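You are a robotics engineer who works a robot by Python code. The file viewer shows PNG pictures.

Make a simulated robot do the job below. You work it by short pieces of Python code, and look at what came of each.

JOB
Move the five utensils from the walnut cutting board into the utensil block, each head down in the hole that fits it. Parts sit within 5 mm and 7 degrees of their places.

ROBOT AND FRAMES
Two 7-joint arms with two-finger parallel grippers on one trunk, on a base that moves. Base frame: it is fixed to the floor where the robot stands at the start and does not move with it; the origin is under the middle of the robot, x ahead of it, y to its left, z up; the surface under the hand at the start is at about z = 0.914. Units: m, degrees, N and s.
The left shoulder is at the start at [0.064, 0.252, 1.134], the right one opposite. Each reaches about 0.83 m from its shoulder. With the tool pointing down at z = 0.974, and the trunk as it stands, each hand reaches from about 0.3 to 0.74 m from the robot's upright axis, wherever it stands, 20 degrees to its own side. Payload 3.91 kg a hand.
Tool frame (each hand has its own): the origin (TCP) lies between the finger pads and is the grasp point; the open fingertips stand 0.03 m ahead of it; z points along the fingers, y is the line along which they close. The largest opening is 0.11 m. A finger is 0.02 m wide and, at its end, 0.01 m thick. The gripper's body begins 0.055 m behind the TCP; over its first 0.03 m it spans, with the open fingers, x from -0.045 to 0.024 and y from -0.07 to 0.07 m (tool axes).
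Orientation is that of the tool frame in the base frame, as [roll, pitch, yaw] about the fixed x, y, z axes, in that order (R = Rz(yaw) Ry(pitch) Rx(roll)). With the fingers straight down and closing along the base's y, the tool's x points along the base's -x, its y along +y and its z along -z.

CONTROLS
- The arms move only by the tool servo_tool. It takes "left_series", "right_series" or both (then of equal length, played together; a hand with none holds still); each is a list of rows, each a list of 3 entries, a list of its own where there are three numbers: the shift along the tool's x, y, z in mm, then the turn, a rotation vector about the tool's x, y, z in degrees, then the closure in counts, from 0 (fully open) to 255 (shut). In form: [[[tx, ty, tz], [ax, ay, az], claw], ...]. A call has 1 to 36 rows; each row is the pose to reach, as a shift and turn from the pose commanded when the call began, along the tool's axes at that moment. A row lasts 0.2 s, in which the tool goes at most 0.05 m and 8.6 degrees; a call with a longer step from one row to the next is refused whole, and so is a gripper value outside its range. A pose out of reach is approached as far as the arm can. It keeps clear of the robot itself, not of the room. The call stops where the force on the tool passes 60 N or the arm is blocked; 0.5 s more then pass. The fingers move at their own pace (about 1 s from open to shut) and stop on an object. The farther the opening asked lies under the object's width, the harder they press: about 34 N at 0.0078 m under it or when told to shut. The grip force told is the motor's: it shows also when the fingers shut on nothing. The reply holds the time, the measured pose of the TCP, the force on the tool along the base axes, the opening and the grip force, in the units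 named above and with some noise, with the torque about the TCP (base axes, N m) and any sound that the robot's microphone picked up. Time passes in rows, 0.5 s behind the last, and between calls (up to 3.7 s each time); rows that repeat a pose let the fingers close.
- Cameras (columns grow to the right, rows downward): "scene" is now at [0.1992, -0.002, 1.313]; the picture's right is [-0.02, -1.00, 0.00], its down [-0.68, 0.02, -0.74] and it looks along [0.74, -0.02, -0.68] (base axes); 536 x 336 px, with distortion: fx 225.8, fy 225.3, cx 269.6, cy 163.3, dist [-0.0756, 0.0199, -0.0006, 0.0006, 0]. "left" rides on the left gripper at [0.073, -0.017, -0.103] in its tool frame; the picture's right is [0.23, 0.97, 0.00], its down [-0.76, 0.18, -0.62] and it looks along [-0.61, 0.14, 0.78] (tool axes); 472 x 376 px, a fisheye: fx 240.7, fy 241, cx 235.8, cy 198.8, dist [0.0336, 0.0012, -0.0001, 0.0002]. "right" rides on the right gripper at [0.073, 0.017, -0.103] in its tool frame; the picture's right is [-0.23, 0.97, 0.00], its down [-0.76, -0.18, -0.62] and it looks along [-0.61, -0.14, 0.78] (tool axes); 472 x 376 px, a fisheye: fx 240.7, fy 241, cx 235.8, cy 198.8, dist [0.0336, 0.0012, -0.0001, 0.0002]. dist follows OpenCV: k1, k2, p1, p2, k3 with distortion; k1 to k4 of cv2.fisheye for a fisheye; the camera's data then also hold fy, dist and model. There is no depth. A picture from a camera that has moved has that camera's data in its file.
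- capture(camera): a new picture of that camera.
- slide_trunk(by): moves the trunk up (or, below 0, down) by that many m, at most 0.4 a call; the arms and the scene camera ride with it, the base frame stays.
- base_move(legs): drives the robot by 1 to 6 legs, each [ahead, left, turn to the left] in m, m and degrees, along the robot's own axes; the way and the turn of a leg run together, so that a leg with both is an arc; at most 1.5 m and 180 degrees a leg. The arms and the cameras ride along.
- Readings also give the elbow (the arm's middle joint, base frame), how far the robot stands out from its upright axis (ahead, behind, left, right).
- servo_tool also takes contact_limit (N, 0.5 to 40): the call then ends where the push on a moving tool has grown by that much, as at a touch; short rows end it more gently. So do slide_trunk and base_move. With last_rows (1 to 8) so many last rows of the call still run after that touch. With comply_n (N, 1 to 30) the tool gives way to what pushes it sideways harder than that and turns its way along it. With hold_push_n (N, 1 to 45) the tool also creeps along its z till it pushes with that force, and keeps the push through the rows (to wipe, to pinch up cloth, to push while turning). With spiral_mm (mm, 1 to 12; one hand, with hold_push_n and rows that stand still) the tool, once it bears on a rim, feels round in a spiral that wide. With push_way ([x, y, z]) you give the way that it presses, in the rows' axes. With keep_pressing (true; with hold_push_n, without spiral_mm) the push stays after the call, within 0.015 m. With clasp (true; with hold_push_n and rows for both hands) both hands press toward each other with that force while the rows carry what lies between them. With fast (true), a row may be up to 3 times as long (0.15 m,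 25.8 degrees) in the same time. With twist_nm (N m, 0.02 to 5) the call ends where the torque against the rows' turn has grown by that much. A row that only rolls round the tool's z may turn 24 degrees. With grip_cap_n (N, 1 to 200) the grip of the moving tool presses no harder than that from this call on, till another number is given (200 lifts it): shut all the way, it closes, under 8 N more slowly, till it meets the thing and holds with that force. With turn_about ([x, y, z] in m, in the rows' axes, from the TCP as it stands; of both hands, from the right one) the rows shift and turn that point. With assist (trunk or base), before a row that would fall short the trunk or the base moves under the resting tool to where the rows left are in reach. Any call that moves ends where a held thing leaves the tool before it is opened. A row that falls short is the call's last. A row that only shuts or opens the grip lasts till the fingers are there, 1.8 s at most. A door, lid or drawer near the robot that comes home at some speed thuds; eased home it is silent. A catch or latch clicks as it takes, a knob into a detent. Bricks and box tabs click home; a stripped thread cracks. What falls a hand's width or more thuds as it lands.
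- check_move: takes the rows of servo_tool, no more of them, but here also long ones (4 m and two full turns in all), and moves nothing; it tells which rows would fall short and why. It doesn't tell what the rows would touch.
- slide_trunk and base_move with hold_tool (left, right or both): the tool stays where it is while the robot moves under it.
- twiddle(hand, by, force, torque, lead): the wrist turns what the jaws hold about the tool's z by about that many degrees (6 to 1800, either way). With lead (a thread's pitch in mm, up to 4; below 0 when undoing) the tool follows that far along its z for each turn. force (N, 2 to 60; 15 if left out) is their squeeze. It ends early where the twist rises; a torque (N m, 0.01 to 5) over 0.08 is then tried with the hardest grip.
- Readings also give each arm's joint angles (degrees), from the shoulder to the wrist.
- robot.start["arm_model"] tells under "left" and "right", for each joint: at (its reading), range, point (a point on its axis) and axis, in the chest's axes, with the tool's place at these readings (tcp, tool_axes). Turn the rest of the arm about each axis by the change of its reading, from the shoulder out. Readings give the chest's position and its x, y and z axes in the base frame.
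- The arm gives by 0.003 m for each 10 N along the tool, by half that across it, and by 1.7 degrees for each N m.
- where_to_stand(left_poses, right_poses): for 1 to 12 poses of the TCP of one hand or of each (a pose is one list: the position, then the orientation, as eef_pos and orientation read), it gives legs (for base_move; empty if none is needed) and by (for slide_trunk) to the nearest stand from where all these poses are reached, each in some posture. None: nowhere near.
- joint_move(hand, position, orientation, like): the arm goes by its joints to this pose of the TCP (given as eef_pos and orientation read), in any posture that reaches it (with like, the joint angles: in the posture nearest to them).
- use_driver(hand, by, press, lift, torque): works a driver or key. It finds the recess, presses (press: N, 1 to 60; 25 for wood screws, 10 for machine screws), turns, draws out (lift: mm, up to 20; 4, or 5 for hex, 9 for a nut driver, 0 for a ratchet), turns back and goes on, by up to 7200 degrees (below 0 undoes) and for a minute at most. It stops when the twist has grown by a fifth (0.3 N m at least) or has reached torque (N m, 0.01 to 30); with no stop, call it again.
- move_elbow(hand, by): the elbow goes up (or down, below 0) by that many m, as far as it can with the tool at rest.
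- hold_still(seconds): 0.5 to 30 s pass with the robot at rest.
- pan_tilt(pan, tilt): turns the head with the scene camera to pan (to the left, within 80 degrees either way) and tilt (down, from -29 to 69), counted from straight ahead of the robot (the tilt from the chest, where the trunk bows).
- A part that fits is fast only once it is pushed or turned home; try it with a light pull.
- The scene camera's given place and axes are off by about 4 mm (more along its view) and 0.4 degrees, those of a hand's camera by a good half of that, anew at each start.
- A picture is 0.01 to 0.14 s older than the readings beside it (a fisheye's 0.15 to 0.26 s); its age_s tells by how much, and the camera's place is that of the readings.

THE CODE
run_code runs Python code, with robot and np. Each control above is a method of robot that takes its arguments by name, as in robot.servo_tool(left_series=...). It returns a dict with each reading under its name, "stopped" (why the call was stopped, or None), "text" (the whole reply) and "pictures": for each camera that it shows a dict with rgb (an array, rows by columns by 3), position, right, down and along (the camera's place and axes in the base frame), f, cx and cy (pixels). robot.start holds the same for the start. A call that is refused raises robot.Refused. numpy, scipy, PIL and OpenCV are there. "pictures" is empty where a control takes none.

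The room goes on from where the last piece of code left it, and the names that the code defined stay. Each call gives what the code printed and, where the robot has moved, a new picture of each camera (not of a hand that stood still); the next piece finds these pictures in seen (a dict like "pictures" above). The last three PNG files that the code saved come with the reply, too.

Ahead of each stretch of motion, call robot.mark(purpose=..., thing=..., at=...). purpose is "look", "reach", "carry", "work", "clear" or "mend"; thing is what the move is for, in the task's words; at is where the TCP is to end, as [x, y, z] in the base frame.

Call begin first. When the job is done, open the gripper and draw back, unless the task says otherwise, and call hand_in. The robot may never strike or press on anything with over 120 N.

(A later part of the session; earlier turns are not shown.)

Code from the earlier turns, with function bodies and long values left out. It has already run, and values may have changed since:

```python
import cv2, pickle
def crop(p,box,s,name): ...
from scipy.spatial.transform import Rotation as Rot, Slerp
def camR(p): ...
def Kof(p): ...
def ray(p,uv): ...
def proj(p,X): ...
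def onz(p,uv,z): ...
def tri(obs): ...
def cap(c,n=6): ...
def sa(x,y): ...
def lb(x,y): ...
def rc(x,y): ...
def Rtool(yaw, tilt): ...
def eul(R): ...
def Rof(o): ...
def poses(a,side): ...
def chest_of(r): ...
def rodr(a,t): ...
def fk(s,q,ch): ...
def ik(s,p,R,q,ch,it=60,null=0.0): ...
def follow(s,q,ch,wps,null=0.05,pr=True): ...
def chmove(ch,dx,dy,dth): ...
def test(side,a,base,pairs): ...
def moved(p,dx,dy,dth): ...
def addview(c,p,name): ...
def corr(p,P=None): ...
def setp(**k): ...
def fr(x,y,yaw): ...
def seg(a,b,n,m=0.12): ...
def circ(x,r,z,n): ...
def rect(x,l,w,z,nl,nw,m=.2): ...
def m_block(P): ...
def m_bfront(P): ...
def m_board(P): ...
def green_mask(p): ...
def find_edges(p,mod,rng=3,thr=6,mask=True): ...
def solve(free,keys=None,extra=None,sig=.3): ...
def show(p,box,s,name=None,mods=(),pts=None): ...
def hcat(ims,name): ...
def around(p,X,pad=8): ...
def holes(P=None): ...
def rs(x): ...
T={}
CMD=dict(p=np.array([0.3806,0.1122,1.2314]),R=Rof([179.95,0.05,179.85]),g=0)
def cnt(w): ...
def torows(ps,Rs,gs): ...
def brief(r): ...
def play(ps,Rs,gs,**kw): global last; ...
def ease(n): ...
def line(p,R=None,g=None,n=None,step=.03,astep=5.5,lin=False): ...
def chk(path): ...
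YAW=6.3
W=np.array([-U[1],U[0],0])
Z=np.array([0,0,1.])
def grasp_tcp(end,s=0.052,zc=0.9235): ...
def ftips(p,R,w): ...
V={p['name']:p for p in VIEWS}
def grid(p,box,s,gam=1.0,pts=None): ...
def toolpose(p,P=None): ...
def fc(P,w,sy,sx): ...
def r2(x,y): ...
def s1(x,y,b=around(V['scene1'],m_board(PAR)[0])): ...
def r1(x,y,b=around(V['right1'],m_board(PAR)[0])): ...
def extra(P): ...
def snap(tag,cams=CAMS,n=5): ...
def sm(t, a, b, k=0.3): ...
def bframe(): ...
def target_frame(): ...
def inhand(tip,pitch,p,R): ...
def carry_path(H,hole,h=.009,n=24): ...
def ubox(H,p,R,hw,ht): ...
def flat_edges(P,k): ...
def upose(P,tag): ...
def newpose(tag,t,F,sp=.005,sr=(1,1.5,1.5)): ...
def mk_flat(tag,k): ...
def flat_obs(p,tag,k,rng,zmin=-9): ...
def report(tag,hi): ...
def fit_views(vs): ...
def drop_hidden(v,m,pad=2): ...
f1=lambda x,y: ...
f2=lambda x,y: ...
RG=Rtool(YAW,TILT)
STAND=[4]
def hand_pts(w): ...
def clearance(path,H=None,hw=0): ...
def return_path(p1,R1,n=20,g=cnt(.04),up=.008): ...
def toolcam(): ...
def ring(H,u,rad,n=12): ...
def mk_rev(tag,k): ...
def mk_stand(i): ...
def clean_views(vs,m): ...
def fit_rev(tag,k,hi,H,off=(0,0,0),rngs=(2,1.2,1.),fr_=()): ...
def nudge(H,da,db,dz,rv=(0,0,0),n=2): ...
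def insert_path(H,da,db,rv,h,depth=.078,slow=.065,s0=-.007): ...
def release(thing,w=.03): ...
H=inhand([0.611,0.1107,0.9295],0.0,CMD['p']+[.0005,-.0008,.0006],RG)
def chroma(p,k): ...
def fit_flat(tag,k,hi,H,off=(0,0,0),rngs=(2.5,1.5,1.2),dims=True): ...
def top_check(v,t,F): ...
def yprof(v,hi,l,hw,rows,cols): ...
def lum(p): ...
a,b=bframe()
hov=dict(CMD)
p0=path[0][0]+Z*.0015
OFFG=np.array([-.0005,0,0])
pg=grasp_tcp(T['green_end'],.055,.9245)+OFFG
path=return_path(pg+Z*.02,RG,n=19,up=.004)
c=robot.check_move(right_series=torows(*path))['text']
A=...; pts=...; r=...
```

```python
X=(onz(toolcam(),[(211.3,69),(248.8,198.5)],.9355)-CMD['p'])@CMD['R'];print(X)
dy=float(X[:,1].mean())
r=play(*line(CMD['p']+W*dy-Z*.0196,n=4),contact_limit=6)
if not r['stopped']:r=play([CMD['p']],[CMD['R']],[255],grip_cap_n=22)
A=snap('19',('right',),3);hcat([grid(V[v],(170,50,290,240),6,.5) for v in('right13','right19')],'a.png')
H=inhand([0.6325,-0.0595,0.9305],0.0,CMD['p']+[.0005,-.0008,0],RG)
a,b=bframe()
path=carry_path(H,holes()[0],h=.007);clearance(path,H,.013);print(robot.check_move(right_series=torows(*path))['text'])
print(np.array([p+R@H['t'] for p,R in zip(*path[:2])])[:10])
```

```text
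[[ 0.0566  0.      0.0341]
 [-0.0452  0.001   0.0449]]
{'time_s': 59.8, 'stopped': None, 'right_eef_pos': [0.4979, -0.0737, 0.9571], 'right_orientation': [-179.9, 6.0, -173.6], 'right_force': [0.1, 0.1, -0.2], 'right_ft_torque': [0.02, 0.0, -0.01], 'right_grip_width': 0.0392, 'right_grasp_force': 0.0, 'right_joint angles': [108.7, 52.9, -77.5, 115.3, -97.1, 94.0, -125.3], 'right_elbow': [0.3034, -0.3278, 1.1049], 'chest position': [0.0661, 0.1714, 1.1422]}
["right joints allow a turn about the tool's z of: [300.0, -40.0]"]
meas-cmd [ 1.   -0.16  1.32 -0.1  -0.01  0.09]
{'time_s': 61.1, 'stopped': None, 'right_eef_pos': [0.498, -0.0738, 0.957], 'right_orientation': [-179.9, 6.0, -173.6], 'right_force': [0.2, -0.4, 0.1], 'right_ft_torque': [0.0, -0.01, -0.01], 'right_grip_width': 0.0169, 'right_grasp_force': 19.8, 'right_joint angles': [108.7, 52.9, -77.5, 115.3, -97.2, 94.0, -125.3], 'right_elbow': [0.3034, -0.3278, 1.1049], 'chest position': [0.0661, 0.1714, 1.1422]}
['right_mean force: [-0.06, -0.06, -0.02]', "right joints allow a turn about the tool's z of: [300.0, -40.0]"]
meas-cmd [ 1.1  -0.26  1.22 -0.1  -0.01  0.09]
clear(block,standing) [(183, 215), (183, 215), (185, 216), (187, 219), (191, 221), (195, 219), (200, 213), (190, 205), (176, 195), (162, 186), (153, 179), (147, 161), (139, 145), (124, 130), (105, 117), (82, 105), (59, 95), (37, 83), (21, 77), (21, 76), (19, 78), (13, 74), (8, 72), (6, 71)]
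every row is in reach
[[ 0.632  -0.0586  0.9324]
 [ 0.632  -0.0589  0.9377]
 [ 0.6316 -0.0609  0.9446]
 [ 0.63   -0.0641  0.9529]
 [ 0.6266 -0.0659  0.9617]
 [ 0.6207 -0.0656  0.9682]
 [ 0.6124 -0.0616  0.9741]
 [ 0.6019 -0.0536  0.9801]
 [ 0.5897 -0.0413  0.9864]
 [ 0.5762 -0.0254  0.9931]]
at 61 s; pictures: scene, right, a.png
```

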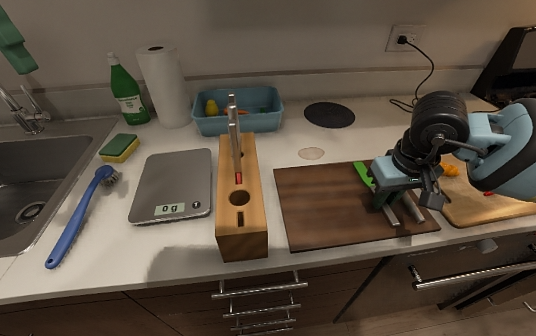

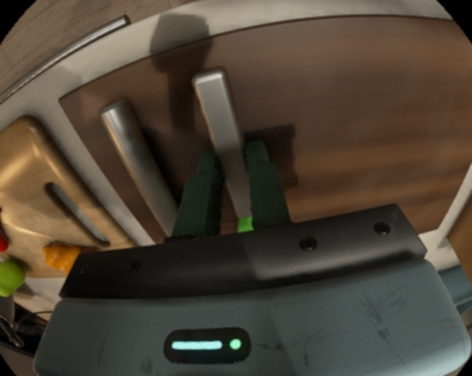

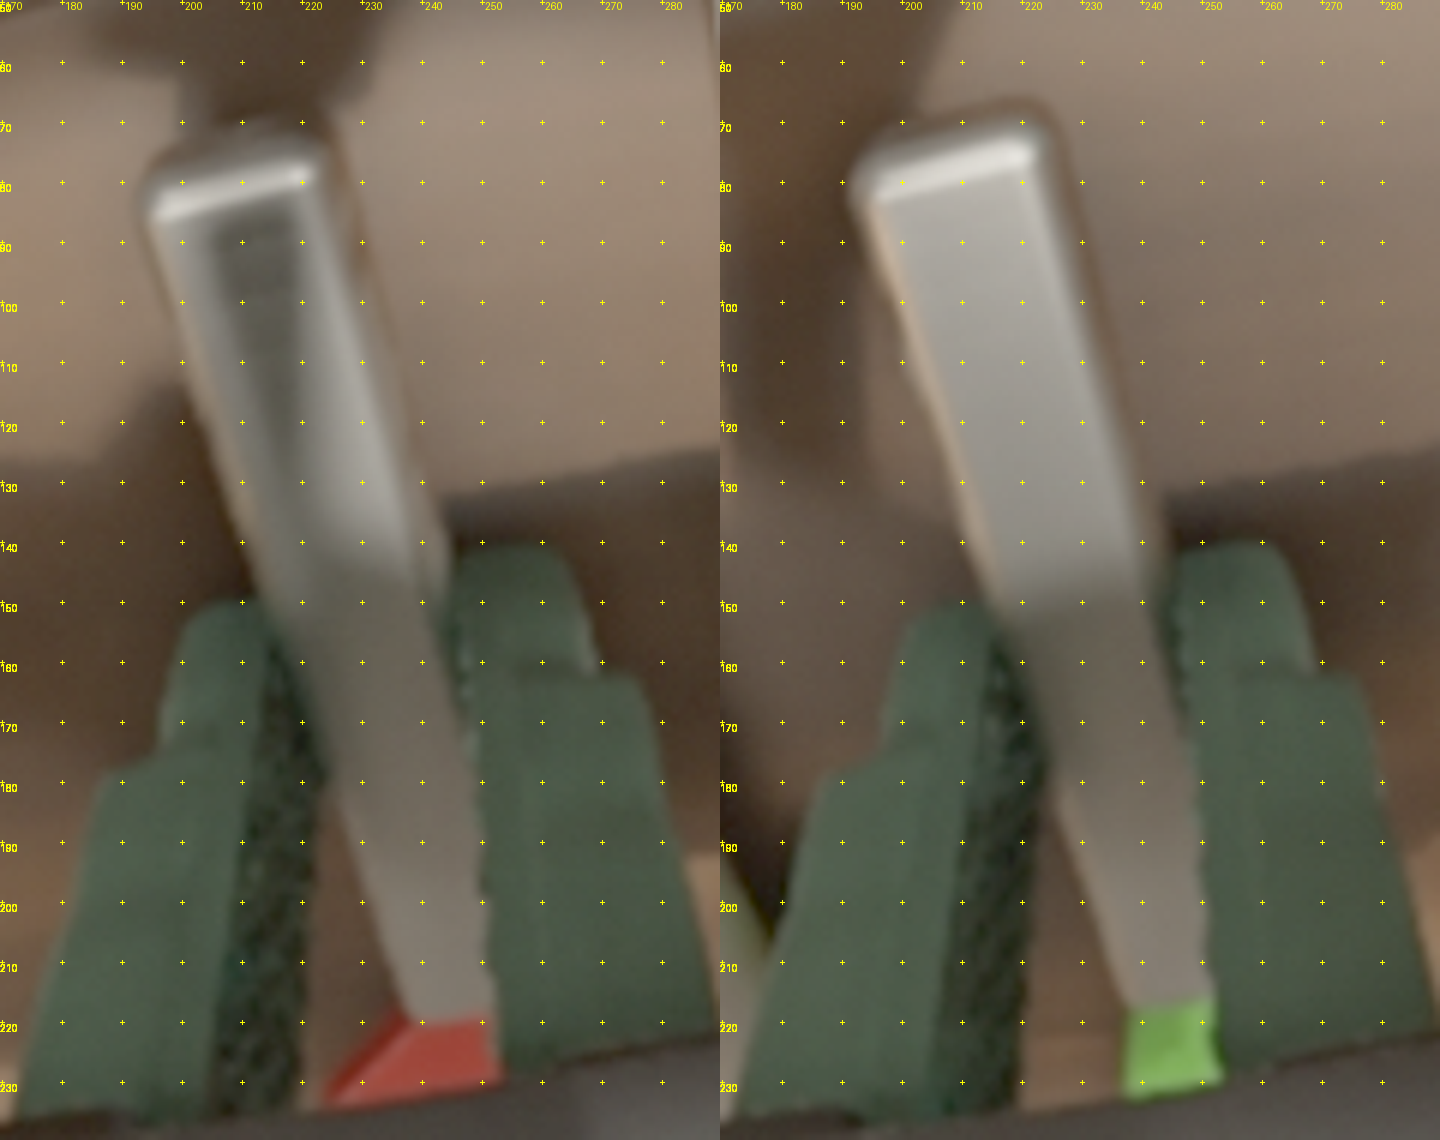

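```python
robot.mark(purpose='carry',thing='green spatula into the short slot of the utensil block',at=list(map(float,path[0][-1]-Z*.08)))
r=play(*path)
A=snap('20');fit_views(['scene20','left20'])
setp(green_ht=(.0033,.0003),green_hw=(.0125,.0006),green_Lh=(.085,.001),green_Ls=(.066,.002))
t,F=fit_flat('20','green',0,H,(0.0005,0,0.001))
hcat([grid(V['right19'],(170,50,290,240),4,.5),grid(A['right'],(170,50,290,240),4,.8),top_check('scene20',holes()[0]+Z*.008,target_frame())],'b.png')
for v in('scene18','scene20'):yprof(v,0,.0142,.0125,(200,228,1) if v=='scene20' else (212,228,2),(233,247))
```

```text
{'time_s': 66.2, 'stopped': None, 'right_eef_pos': [0.4214, 0.187, 1.1499], 'right_orientation': [-178.7, -84.1, 95.1], 'right_force': [0.1, 0.2, -0.6], 'right_ft_torque': [0.0, 0.0, 0.0], 'right_grip_width': 0.0169, 'right_grasp_force': 19.5, 'right_joint angles': [105.8, 42.0, -69.9, 120.8, -47.0, 28.3, -42.3], 'right_elbow': [0.3467, -0.2848, 1.0914], 'chest position': [0.0662, 0.1714, 1.142]}
["right joints allow a turn about the tool's z of: [310.0, -150.0]"]
meas-cmd [ 0.82 -0.43 -0.7   0.09  0.14 -0.17]
{('scene20', 'block'): (56, 0.44), ('left20', 'block'): (87, 0.3)}
{('scene20', 'block'): (41, 0.33), ('left20', 'block'): (55, 0.23)}
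{('scene20', 'green20'): (25, 0.31), ('left20', 'green20'): (20, 0.14)} [0.0004 0.0002 0.0002 0.0078 0.0041 0.0047 0.0001 0.0001 0.0018] {'green_hw': np.float64(12.7), 'green_ht': np.float64(2.9), 'green_Ls': np.float64(65.0), 'green_Lh': 85.0}
tip-hole along,left,up mm [ 0.04  0.6  12.85] rot about along,left,up [-0.15 -0.06  0.52]
scene18 cols [233, 234, 235, 236, 237, 238, 239, 240, 241, 242, 243, 244, 245, 246]
212 [139 141 146 117  76  53  24  24  28  51 102 140 143 136] [30 30 29 27 24 20 17 16 17 21 25 28 29 29] slot 240.02 edge 238.52
214 [139 141 146 119  99  36  35  33  32  37  86 136 143 137] [30 30 29 27 22 17 13 12 13 17 22 26 29 29] slot 240.13 edge 238.84
216 [139 142 146 124 114  35  42  30  28  32  82 127 142 139] [30 30 29 27 23 17 13 12 12 15 20 25 28 29] slot 240.23 edge 239.17
218 [140 142 146 123 111  23  36  27  25  23  67 120 141 140] [30 30 29 27 23 16 12 11 10 13 18 24 28 29] slot 240.33 edge 239.50
220 [140 142 147 123 110  19  25  30  24  18  59 114 141 142] [30 30 29 27 22 14 11 10 10 11 17 23 27 29] slot 240.44 edge 239.82
222 [137 140 145 120 118  24  19  29  23  19  53 107 140 140] [30 30 29 27 22 15 11 10 10 12 17 23 27 29] slot 240.54 edge 240.15
224 [134 136 143 126 114  25  23  25  25  22  48  97 133 136] [29 29 29 27 22 16 12 10 10 12 16 22 26 28] slot 240.65 edge 240.48
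226 [116 116 125 118 103  46  28  33  41  37  58  97 127 120] [26 26 27 25 23 18 15 14 14 16 19 22 25 25] slot 240.76 edge 240.81
scene20 cols [233, 234, 235, 236, 237, 238, 239, 240, 241, 242, 243, 244, 245, 246]
200 [25 50 63 61 60 61 44 47 23 26 28 28 29 30] [  4  -4 -11 -14 -13 -10  -4   3   7  10  10  10  10  11] slot 239.26 edge 236.44
201 [22 51 64 59 60 61 46 47 27 27 29 30 31 29] [  5  -3 -10 -13 -13 -11  -5   2   7  10  10  10  11  12] slot 239.31 edge 236.60
202 [22 47 62 60 60 61 50 51 35 29 32 31 29 25] [  6  -2  -9 -13 -14 -11  -6   1   6   9  10  11  12  14] slot 239.36 edge 236.77
203 [17 42 61 61 60 60 57 52 39 30 31 29 25 67] [  8   1  -8 -13 -14 -12  -7   0   6   9  11  12  14  17] slot 239.41 edge 236.93
204 [ 33  32  53  59  60  59  59  50  40  29  31  44  88 107] [ 14   5  -5 -12 -13 -12  -7  -1   6  10  12  14  17  20] slot 239.46 edge 237.09
205 [124 102  64  56  59  59  59  49  47  46  54  63  68  91] [ 20  12   0 -10 -13 -12  -8  -1   6  11  13  15  18  21] slot 239.51 edge 237.25
206 [129 139  74  55  59  59  58  47  55  58  57  55  61  88] [ 24  17   4  -7 -12 -12  -9  -2   6  11  14  16  18  21] slot 239.56 edge 237.41
207 [126 135  85  55  57  59  57  46  53  56  60  57  64  90] [ 26  20   7  -5 -11 -12  -9  -3   5  11  14  16  17  20] slot 239.62 edge 237.58
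208 [125 133 104  58  56  58  59  50  52  62  62  59  62  86] [ 27  22  10  -3 -11 -12 -10  -4   4  10  14  15  16  18] slot 239.67 edge 237.74
209 [124 129 114  60  56  59  59  55  46  46  45  53  56  59] [ 27  23  13  -1 -10 -12 -10  -5   3   9  12  14  15  16] slot 239.72 edge 237.90
210 [124 128 124  61  56  59  59  57  34  20  24  47  51  44] [ 27  24  15   1  -9 -12 -10  -6   1   7  10  13  14  14] slot 239.77 edge 238.06
211 [122 126 133  62  54  58  59  56  33  21  20  44  52  45] [ 27  25  16   2  -9 -12 -11  -6   0   6   9  12  13  13] slot 239.82 edge 238.23
212 [119 124 133  63  52  57  59  56  36  22  21  47  52  47] [ 27  25  18   4  -7 -11 -11  -7  -1   5   9  12  13  13] slot 239.87 edge 238.39
213 [120 124 132  82  54  55  57  56  42  24  25  49  51  47] [ 27  25  19   7  -5 -11 -11  -8  -2   4   9  12  13  13] slot 239.92 edge 238.55
214 [121 123 130  78  52  54  55  57  46  27  20  40  50  46] [ 27  26  20   9  -4 -10 -11  -8  -3   4   9  12  13  13] slot 239.97 edge 238.72
215 [120 121 130  75  50  53  55  56  51  26  15  42  53  48] [ 27  26  22  11  -2 -10 -11  -9  -3   3   8  12  13  14] slot 240.02 edge 238.88
216 [121 124 130  79  49  51  52  54  52  28  22  56  58  61] [ 27  26  23  13   0  -8 -11  -9  -4   3   9  14  16  17] slot 240.08 edge 239.04
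217 [122 124 130  83  51  48  50  52  49  23  32  86  96 102] [ 27  27  23  15   2  -7 -10  -9  -4   3  10  16  19  21] slot 240.13 edge 239.21
218 [121 124 129  86  61  45  48  51  48  21  37  97 120 117] [27 27 24 17  5 -5 -9 -9 -4  2 11 18 22 24] slot 240.18 edge 239.37
219 [121 124 128  98  72  43  48  50  45  17  39  93 117 118] [27 26 25 19  8 -3 -8 -7 -4  2 11 18 23 25] slot 240.23 edge 239.53
220 [120 124 129 100  75  42  46  48  39  12  37  92 118 120] [27 27 25 20 11  1 -4 -4 -1  3 11 18 23 25] slot 240.28 edge 239.70
221 [121 123 128  98  73  16  25  14   9   2  39  91 118 117] [26 26 25 21 14  5  1  0  1  3 11 18 23 24] slot 240.34 edge 239.86
222 [118 120 126  95  71   7  11   3   4   2  39  85 113 116] [26 26 25 22 16  8  5  3  3  5 12 18 22 24] slot 240.39 edge 240.03
223 [117 120 124  92  70  12  14   5   5   3  34  83 113 115] [26 26 24 21 16 10  7  4  4  5 11 18 22 24] slot 240.44 edge 240.19
224 [116 117 123  89  72  13  12   5   5   3  35  84 111 114] [25 24 24 21 16 10  7  5  5  6 12 18 22 23] slot 240.49 edge 240.35
225 [109 110 116  91  73  10   9   4   3   4  35  81 109 110] [24 23 23 20 16 11  8  7  6  6 14 18 21 23] slot 240.55 edge 240.52
226 [ 98  97 105  88  70  22  25  48  47  51  74  93 104  98] [22 22 21 20 17 13 12 11 12 13 16 19 21 21] slot 240.60 edge 240.68
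227 [92 86 92 89 86 72 70 78 75 76 81 82 94 90] [20 19 19 19 17 16 15 15 15 16 17 19 20 20] slot 240.65 edge 240.85
at 66 s; pictures: scene, right, a.png, b.png
```

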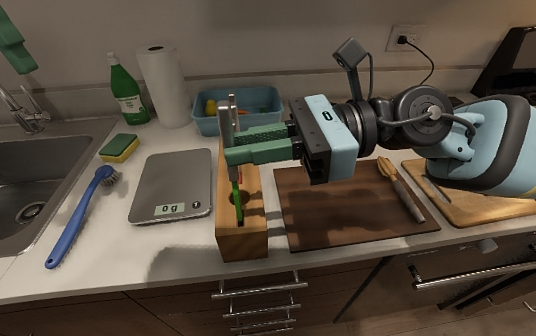

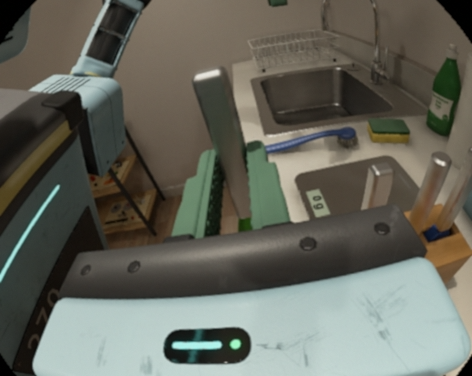

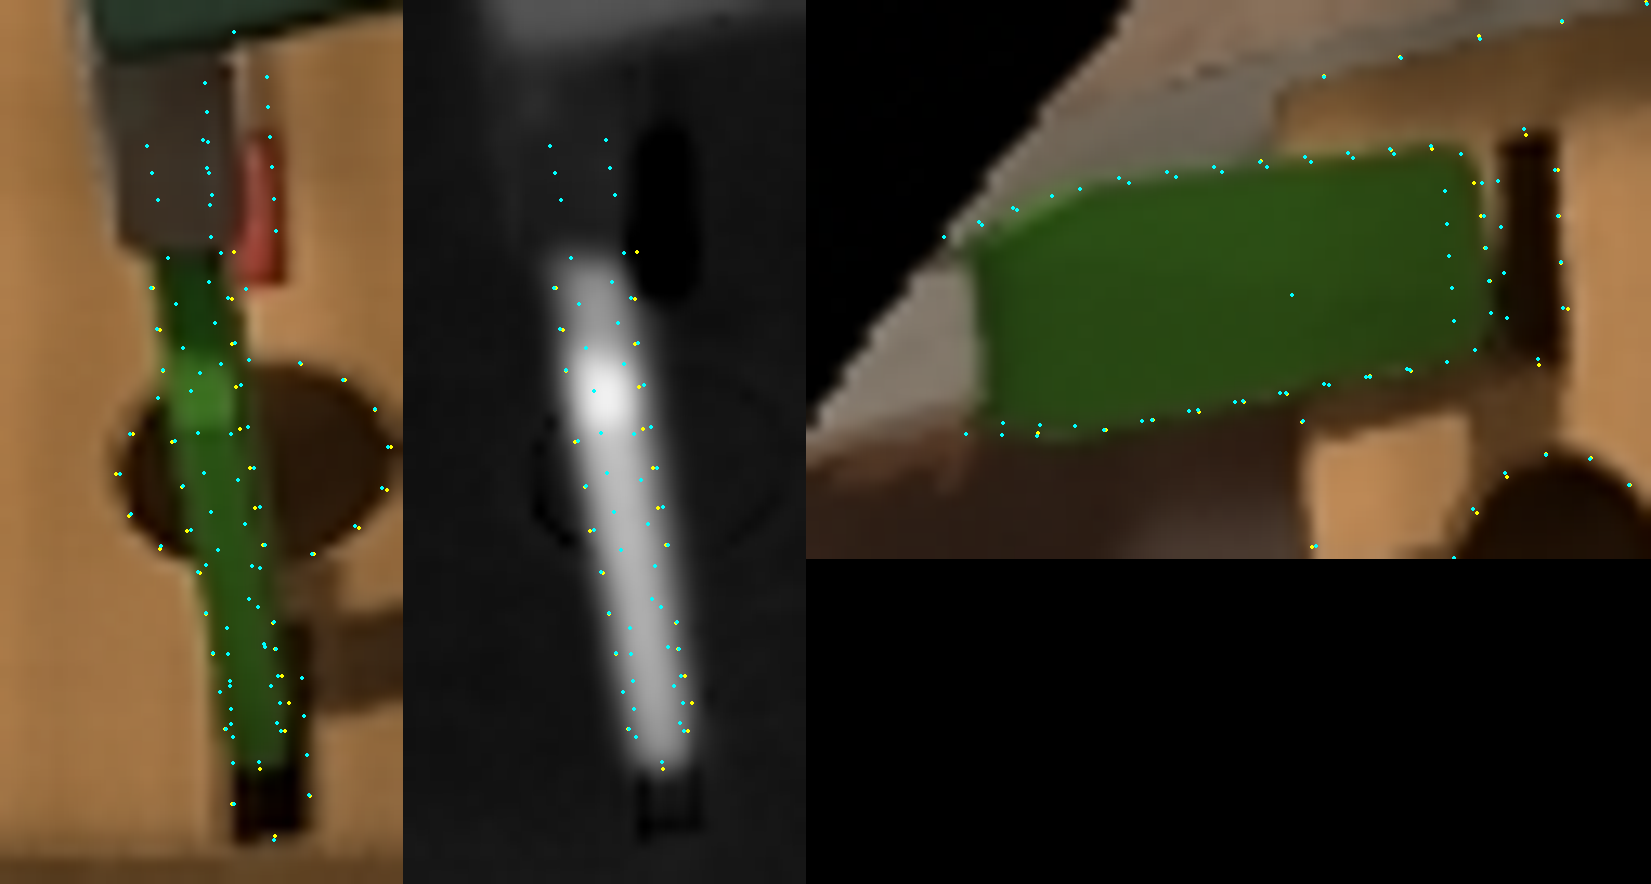

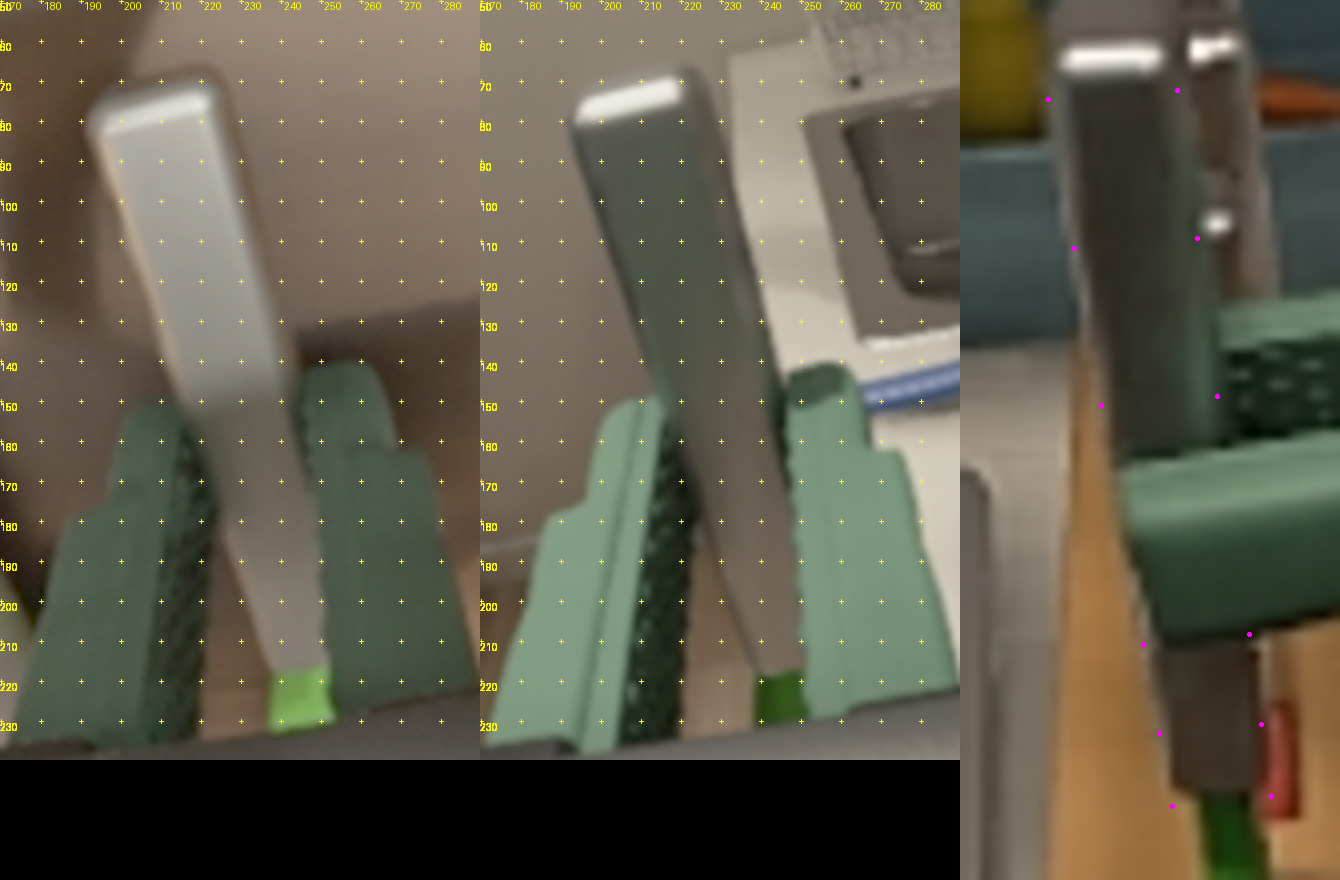

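```python
def insert_path(H,da,db,rv,h,depth=.079,slow=.066,s0=-.005):
    a,b=bframe();R=Rot.from_rotvec(rv[0]*a+rv[1]*b+rv[2]*Z,degrees=True).as_matrix()@CMD['R']
    tip=CMD['p']+CMD['R']@H['t']+(a*da+b*db)*1e-3;zs=[];z=h-.002
    while z>-depth:
        zs.append(z);z-=.003 if z>.005 else .0018 if(s0<z or z<-slow) else(.0035 if(z>s0-.004 or z<-slow+.005) else .0049)
    zs.append(-depth)
    return [tip+Z*(z-h)-R@H['t'] for z in zs],[R]*len(zs),[255]*len(zs)
hov=dict(CMD)
path=insert_path(H,0,0,(0,0,0),.011)
r=play(*path,contact_limit=3)
print('went down',hov['p'][2]-r['right_eef_pos'][2])
A=snap('21',n=3)
hcat([show(A['scene'],(200,130,290,240),7),show(A['left'],(0,5,110,115),7)],'a.png')
```

```text
{'time_s': 72.0, 'stopped': "stopped in row 27 (right hand): the force on the tool changed by as much as was asked; the commanded pose now lies on the row's line, as far along as the tool got", 'right_eef_pos': [0.4216, 0.1869, 1.0681], 'right_orientation': [-179.5, -84.2, 96.0], 'right_force': [0.2, -0.2, 0.7], 'right_ft_torque': [0.02, -0.03, 0.0], 'right_grip_width': 0.0169, 'right_grasp_force': 20.0, 'right_joint angles': [93.2, 42.1, -70.6, 120.5, -50.0, 28.1, -52.7], 'right_elbow': [0.333, -0.2862, 1.0349], 'chest position': [0.0661, 0.1714, 1.142]}
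["right joints allow a turn about the tool's z of: [330.0, -140.0]", "stopped in row 27 (right hand): the force on the tool changed by as much as was asked; the commanded pose now lies on the row's line, as far along as the tool got"]
went down 0.08250235042896592
at 72 s; pictures: scene, right, a.png
```

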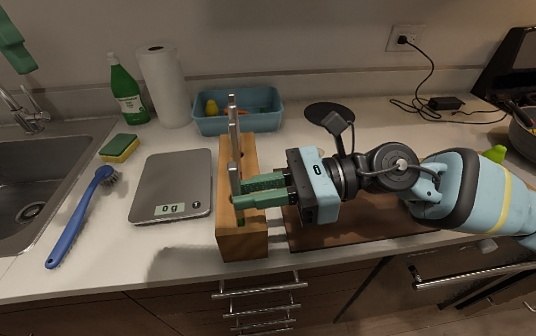

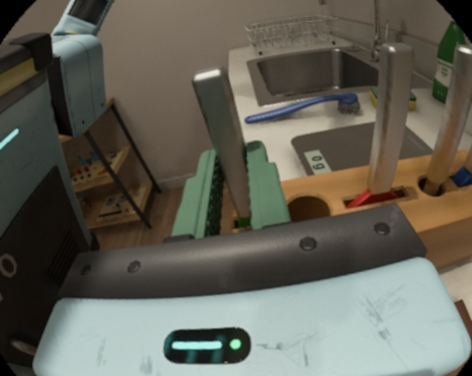

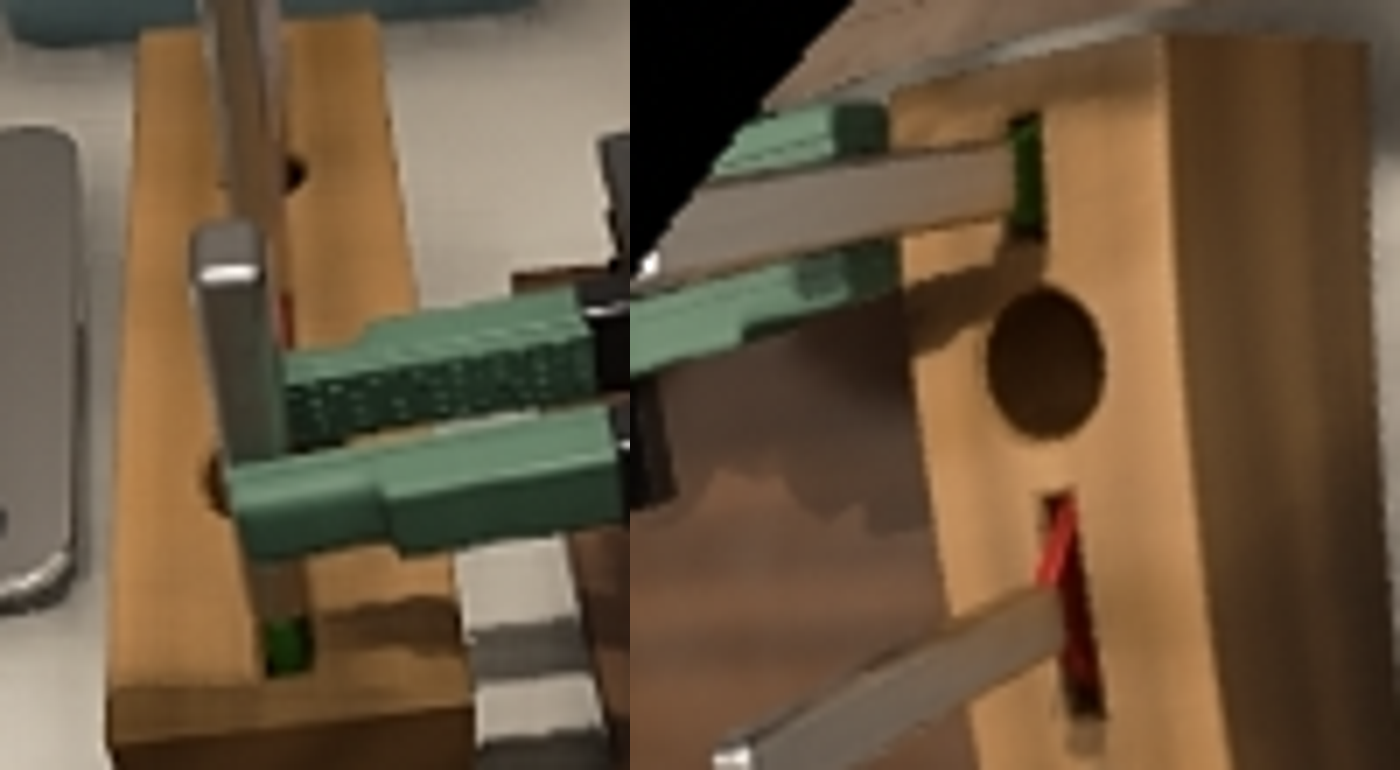

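```python
CMD['R']=path[1][-1];CMD['p']=np.r_[path[0][-1][:2],r['right_eef_pos'][2]]
r=release('green spatula');STAND.append(0)
A=snap('22',n=3)
TILT=9;RG=Rtool(YAW,TILT)
OFFG=np.array([-.0005,0.0005,0])
pg=grasp_tcp(T['rea_end'],.055,.925)+OFFG;print(pg)
path=return_path(pg+Z*.02,RG,n=20,up=.004);clearance(path);c=robot.check_move(right_series=torows(*path))['text'];print(c)
print(np.array(path[0])[-8:])
if c.startswith('every row') and not r['stopped']:
    robot.mark(purpose='reach',thing='wooden citrus reamer',at=list(map(float,pg)))
    r=play(*path)
    A=snap('23',n=4)
    pts=np.r_[np.array(list(T.values())),ftips(CMD['p'],CMD['R'],r['right_grip_width']+.002)]
    grid(A['right'],(130,30,330,250),5,.6,pts).save('b.png')
    print(toolpose(A['right'])[0]-CMD['p'])
```

```text
{'time_s': 73.5, 'stopped': None, 'right_eef_pos': [0.4242, 0.1605, 1.0671], 'right_orientation': [-179.6, -84.2, 96.0], 'right_force': [-0.1, -0.7, 0.2], 'right_ft_torque': [0.03, -0.01, 0.03], 'right_grip_width': 0.0302, 'right_grasp_force': 0.1, 'right_joint angles': [90.3, 45.8, -66.8, 121.1, -46.9, 31.8, -55.8], 'right_elbow': [0.3138, -0.3012, 1.0309], 'chest position': [0.0662, 0.1714, 1.142]}
["right joints allow a turn about the tool's z of: [320.0, -130.0]"]
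meas-cmd [ 0.42  0.88 -1.    0.19  0.06 -0.16]
[ 0.5017 -0.1294  0.9562]
clear(block,standing) [(46, 20), (47, 30), (50, 46), (64, 69), (86, 97), (111, 125), (138, 153), (163, 182), (188, 211), (213, 240), (236, 265), (253, 284), (264, 293), (268, 288), (258, 281), (249, 276), (244, 272), (241, 270), (240, 270), (240, 270)]
every row is in reach
[[ 0.492  -0.1269  1.0294]
 [ 0.4965 -0.13    1.0189]
 [ 0.4994 -0.1296  1.0083]
 [ 0.5012 -0.1294  0.9978]
 [ 0.5017 -0.1294  0.9884]
 [ 0.5017 -0.1294  0.9816]
 [ 0.5017 -0.1294  0.9775]
 [ 0.5017 -0.1294  0.9762]]
{'time_s': 77.9, 'stopped': None, 'right_eef_pos': [0.5013, -0.1301, 0.9771], 'right_orientation': [-180.0, 8.7, -173.9], 'right_force': [0.1, -0.9, 0.3], 'right_ft_torque': [-0.01, 0.0, 0.0], 'right_grip_width': 0.0399, 'right_grasp_force': 0.1, 'right_joint angles': [102.2, 60.0, -66.0, 115.4, -98.6, 97.0, -133.8], 'right_elbow': [0.2702, -0.3566, 1.0944], 'chest position': [0.067, 0.1699, 1.1431]}
["right joints allow a turn about the tool's z of: [310.0, -30.0]"]
meas-cmd [-0.44 -0.73  0.91 -0.03  0.3  -0.2 ]
[-0.0006  0.0002  0.0006]
at 78 s; pictures: scene, right, b.png
```

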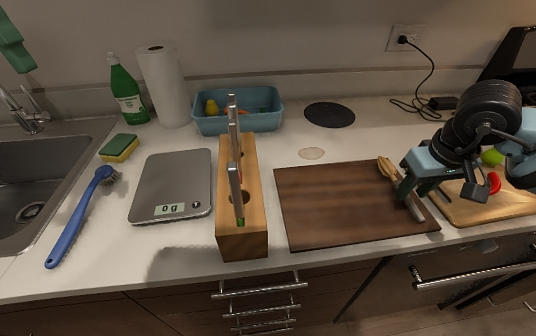

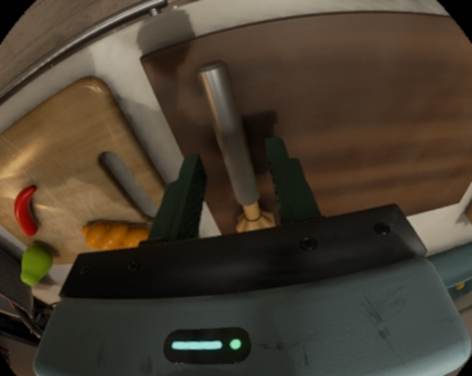

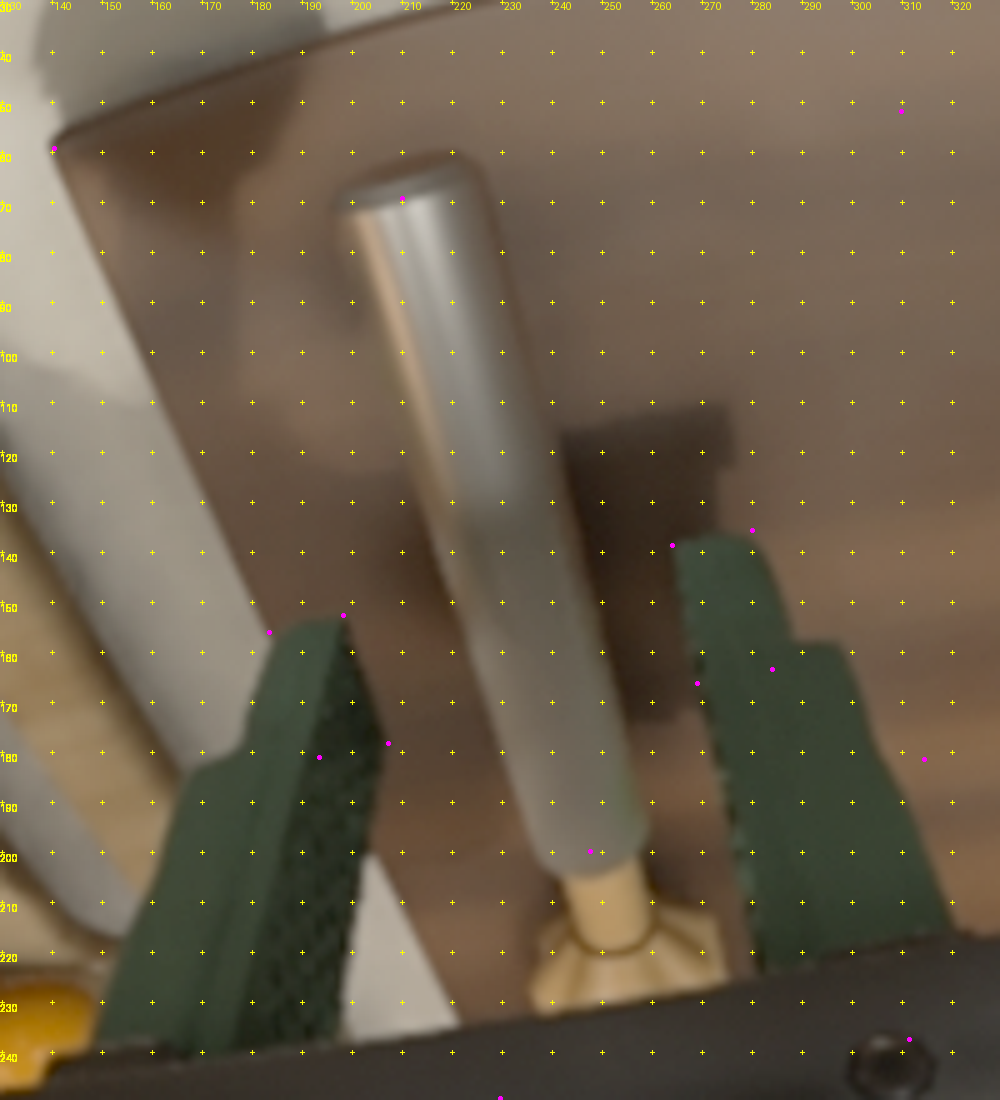

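```python
X=(onz(toolcam(),[(211.5,66),(248,199)],.935)-CMD['p'])@CMD['R'];print(X)
dy=float(X[:,1].mean())
r=play(*line(CMD['p']+W*dy-Z*.020,n=4),contact_limit=6)
if not r['stopped']:r=play([CMD['p']],[CMD['R']],[255],grip_cap_n=22)
A=snap('24',('right',),3);hcat([grid(V[v],(170,50,290,240),6,.5) for v in('right7','right24')],'a.png')
H=inhand([0.6372,-0.1148,0.9432],3.5,CMD['p']+[.0003,0,0.0004],RG)
a,b=bframe()
def carry_path2(H,hole,h=.009,n=26):
    R1=target_frame()@H['F'].T;p1=hole+Z*h-R1@H['t'];p0,R0=CMD['p'],CMD['R'];t=np.arange(1,n+1)/n
    sl=Slerp([0,1],Rot.from_matrix([R0,R1]));Rs=sl(sm(t,.06,.86,.2)).as_matrix();a,b=bframe();d=p1-p0
    ps=p0+np.outer(sm(t,.1,.8),a)*(d@a)+np.outer(sm(t,.12,.98),b)*(d@b)+np.outer(sm(t,0,.68,.25)*(d[2]+.016)-sm(t,.82,1,.5)*.016,Z)
    return list(ps),list(Rs),[255]*n
path=carry_path2(H,holes()[1],h=.005);clearance(path,H,.017);print(robot.check_move(right_series=torows(*path))['text'])
hcat([show(V['scene23'],(200,85,290,235),6),show(V['left23'],(0,5,110,195),5)],'b.png')
```

```text
[[ 0.0584  0.0008  0.0325]
 [-0.0493 -0.0003  0.0495]]
{'time_s': 79.2, 'stopped': None, 'right_eef_pos': [0.5025, -0.1306, 0.9562], 'right_orientation': [-180.0, 8.7, -173.9], 'right_force': [-0.9, 0.2, 0.3], 'right_ft_torque': [-0.01, 0.02, -0.02], 'right_grip_width': 0.0399, 'right_grasp_force': 0.1, 'right_joint angles': [99.9, 60.3, -66.9, 115.6, -100.7, 94.7, -133.8], 'right_elbow': [0.2708, -0.3563, 1.0861], 'chest position': [0.067, 0.1699, 1.1431]}
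["right joints allow a turn about the tool's z of: [310.0, -40.0]"]
meas-cmd [ 0.79 -1.49  0.01 -0.03  0.3  -0.2 ]
{'time_s': 80.5, 'stopped': None, 'right_eef_pos': [0.5024, -0.1306, 0.9562], 'right_orientation': [-180.0, 8.7, -173.9], 'right_force': [0.2, 0.7, -0.2], 'right_ft_torque': [-0.01, -0.02, -0.01], 'right_grip_width': 0.0169, 'right_grasp_force': 20.2, 'right_joint angles': [99.9, 60.3, -67.0, 115.6, -100.7, 94.7, -133.9], 'right_elbow': [0.2708, -0.3563, 1.0861], 'chest position': [0.067, 0.1699, 1.1431]}
['right_mean force: [-0.05, 0.2, 0.18]', "right joints allow a turn about the tool's z of: [310.0, -40.0]"]
meas-cmd [ 0.69 -1.49  0.01 -0.03  0.3  -0.2 ]
clear(block,standing) [(239, 269), (239, 269), (240, 270), (241, 270), (242, 268), (244, 266), (246, 261), (242, 254), (226, 243), (209, 230), (194, 208), (182, 186), (174, 167), (164, 152), (145, 135), (122, 119), (96, 101), (69, 81), (43, 61), (24, 45), (20, 33), (20, 23), (16, 19), (10, 18), (6, 17), (4, 17)]
every row is in reach
at 80 s; pictures: scene, right, a.png, b.png
```

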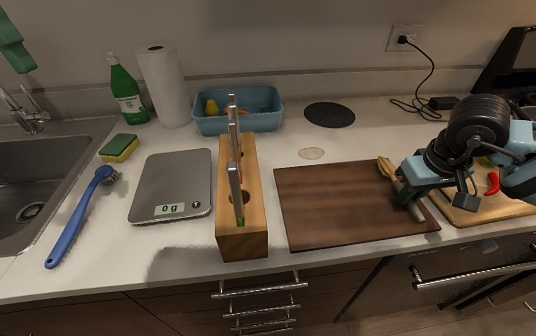

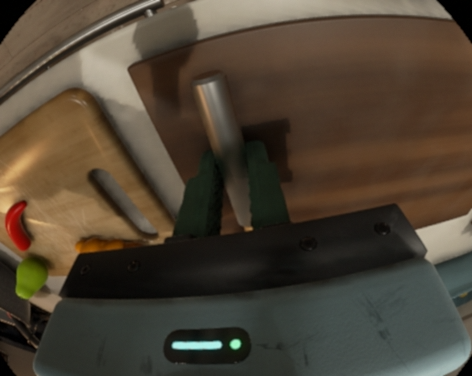

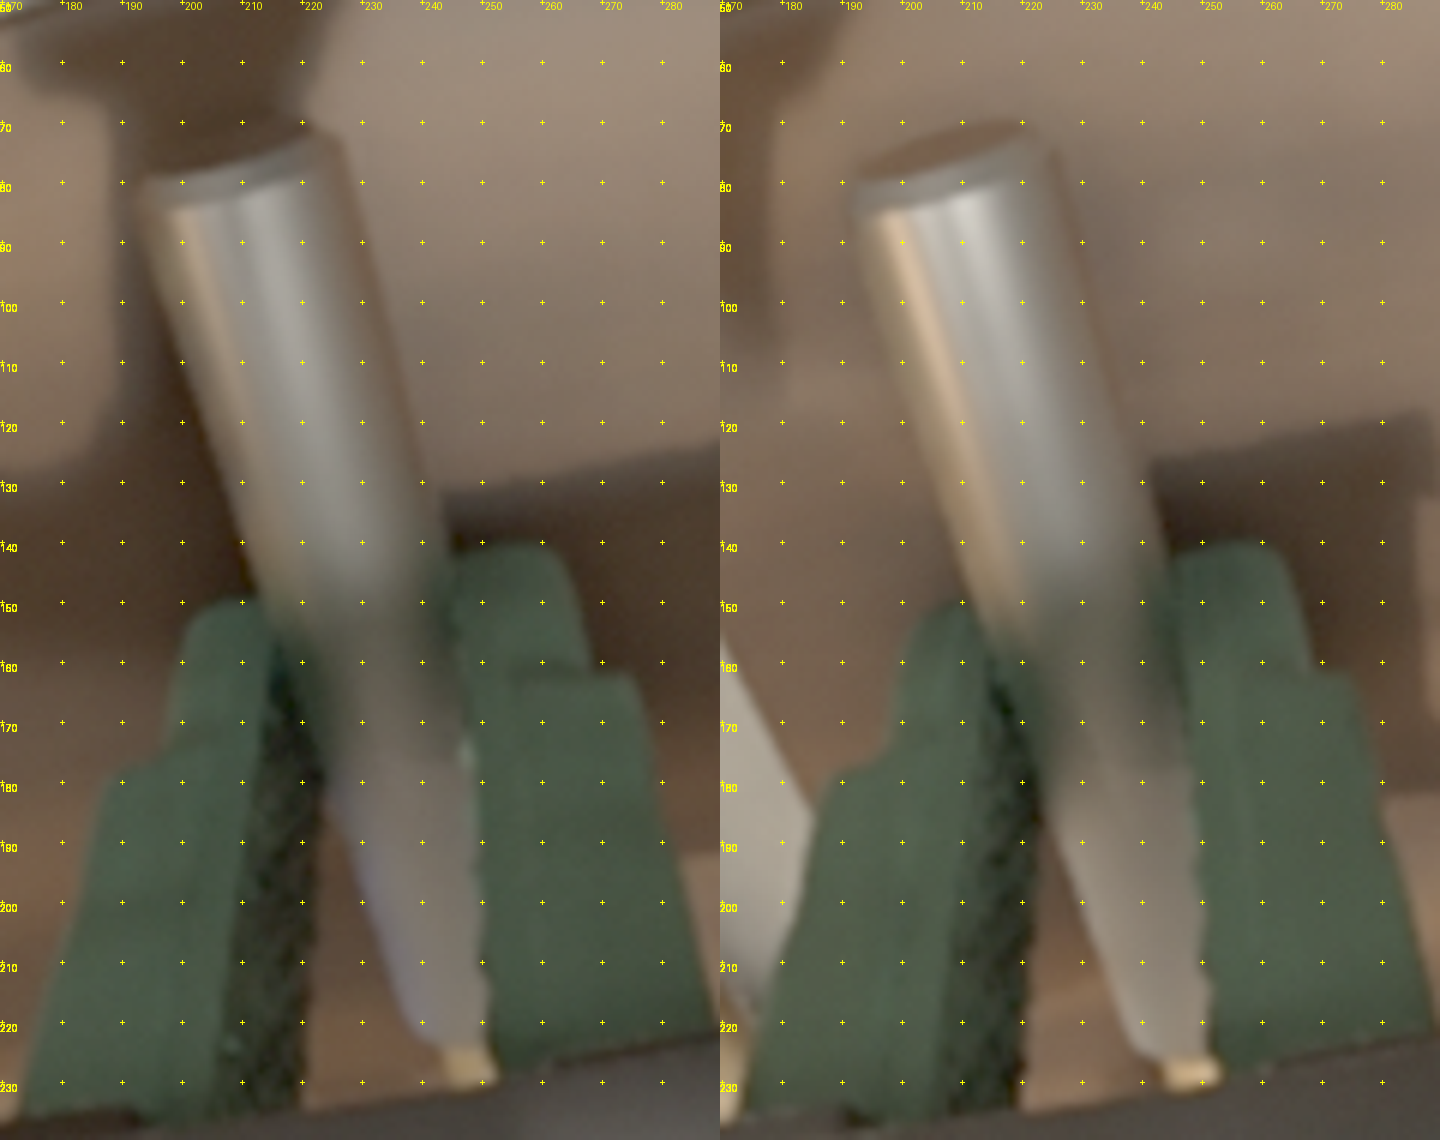

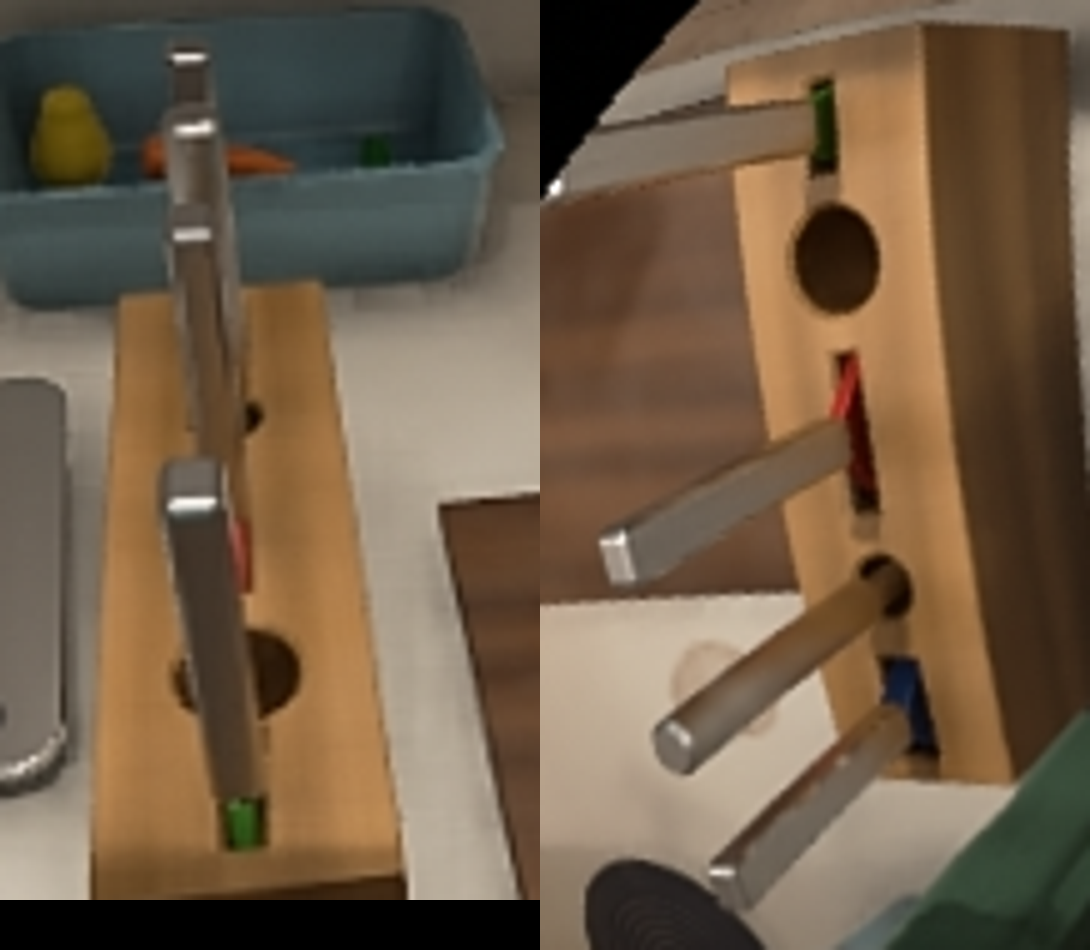

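```python
path=carry_path2(H,holes()[1]+b*.0005,h=.007)
robot.mark(purpose='carry',thing='citrus reamer into the big round hole of the utensil block',at=list(map(float,path[0][-1]-Z*.08)))
r=play(*path)
A=snap('25');fit_views(['scene25','left25'])
pts=np.r_[ring(H,0,.002,4),ring(H,-.048,.0165,20),ring(H,-.085,.009),ring(H,-.188,.009)]
hcat([show(A[c],around(A[c],np.r_[pts if c=='scene' else pts[:-12],holes()[1:2]],16),8 if c=='scene' else 11,None,['block'],pts) for c in('scene','left')],'a.png')
hcat([grid(V['right24'],(170,50,290,240),6,.5),grid(A['right'],(170,50,290,240),6,.8)],'b.png')
```

```text
{'time_s': 85.8, 'stopped': None, 'right_eef_pos': [0.4649, 0.1951, 1.1485], 'right_orientation': [179.1, -84.5, 97.2], 'right_force': [-0.3, 0.4, -0.8], 'right_ft_torque': [-0.02, 0.02, -0.01], 'right_grip_width': 0.0169, 'right_grasp_force': 19.7, 'right_joint angles': [100.1, 35.6, -62.6, 110.8, -50.3, 36.7, -43.5], 'right_elbow': [0.362, -0.254, 1.0596], 'chest position': [0.067, 0.1699, 1.1433]}
["right joints allow a turn about the tool's z of: [310.0, -140.0]"]
meas-cmd [ 1.15 -1.43 -1.05  0.01 -0.09 -0.25]
{('scene25', 'block'): (60, 0.43), ('left25', 'block'): (83, 0.3)}
at 86 s; pictures: scene, right, a.png, b.png
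```

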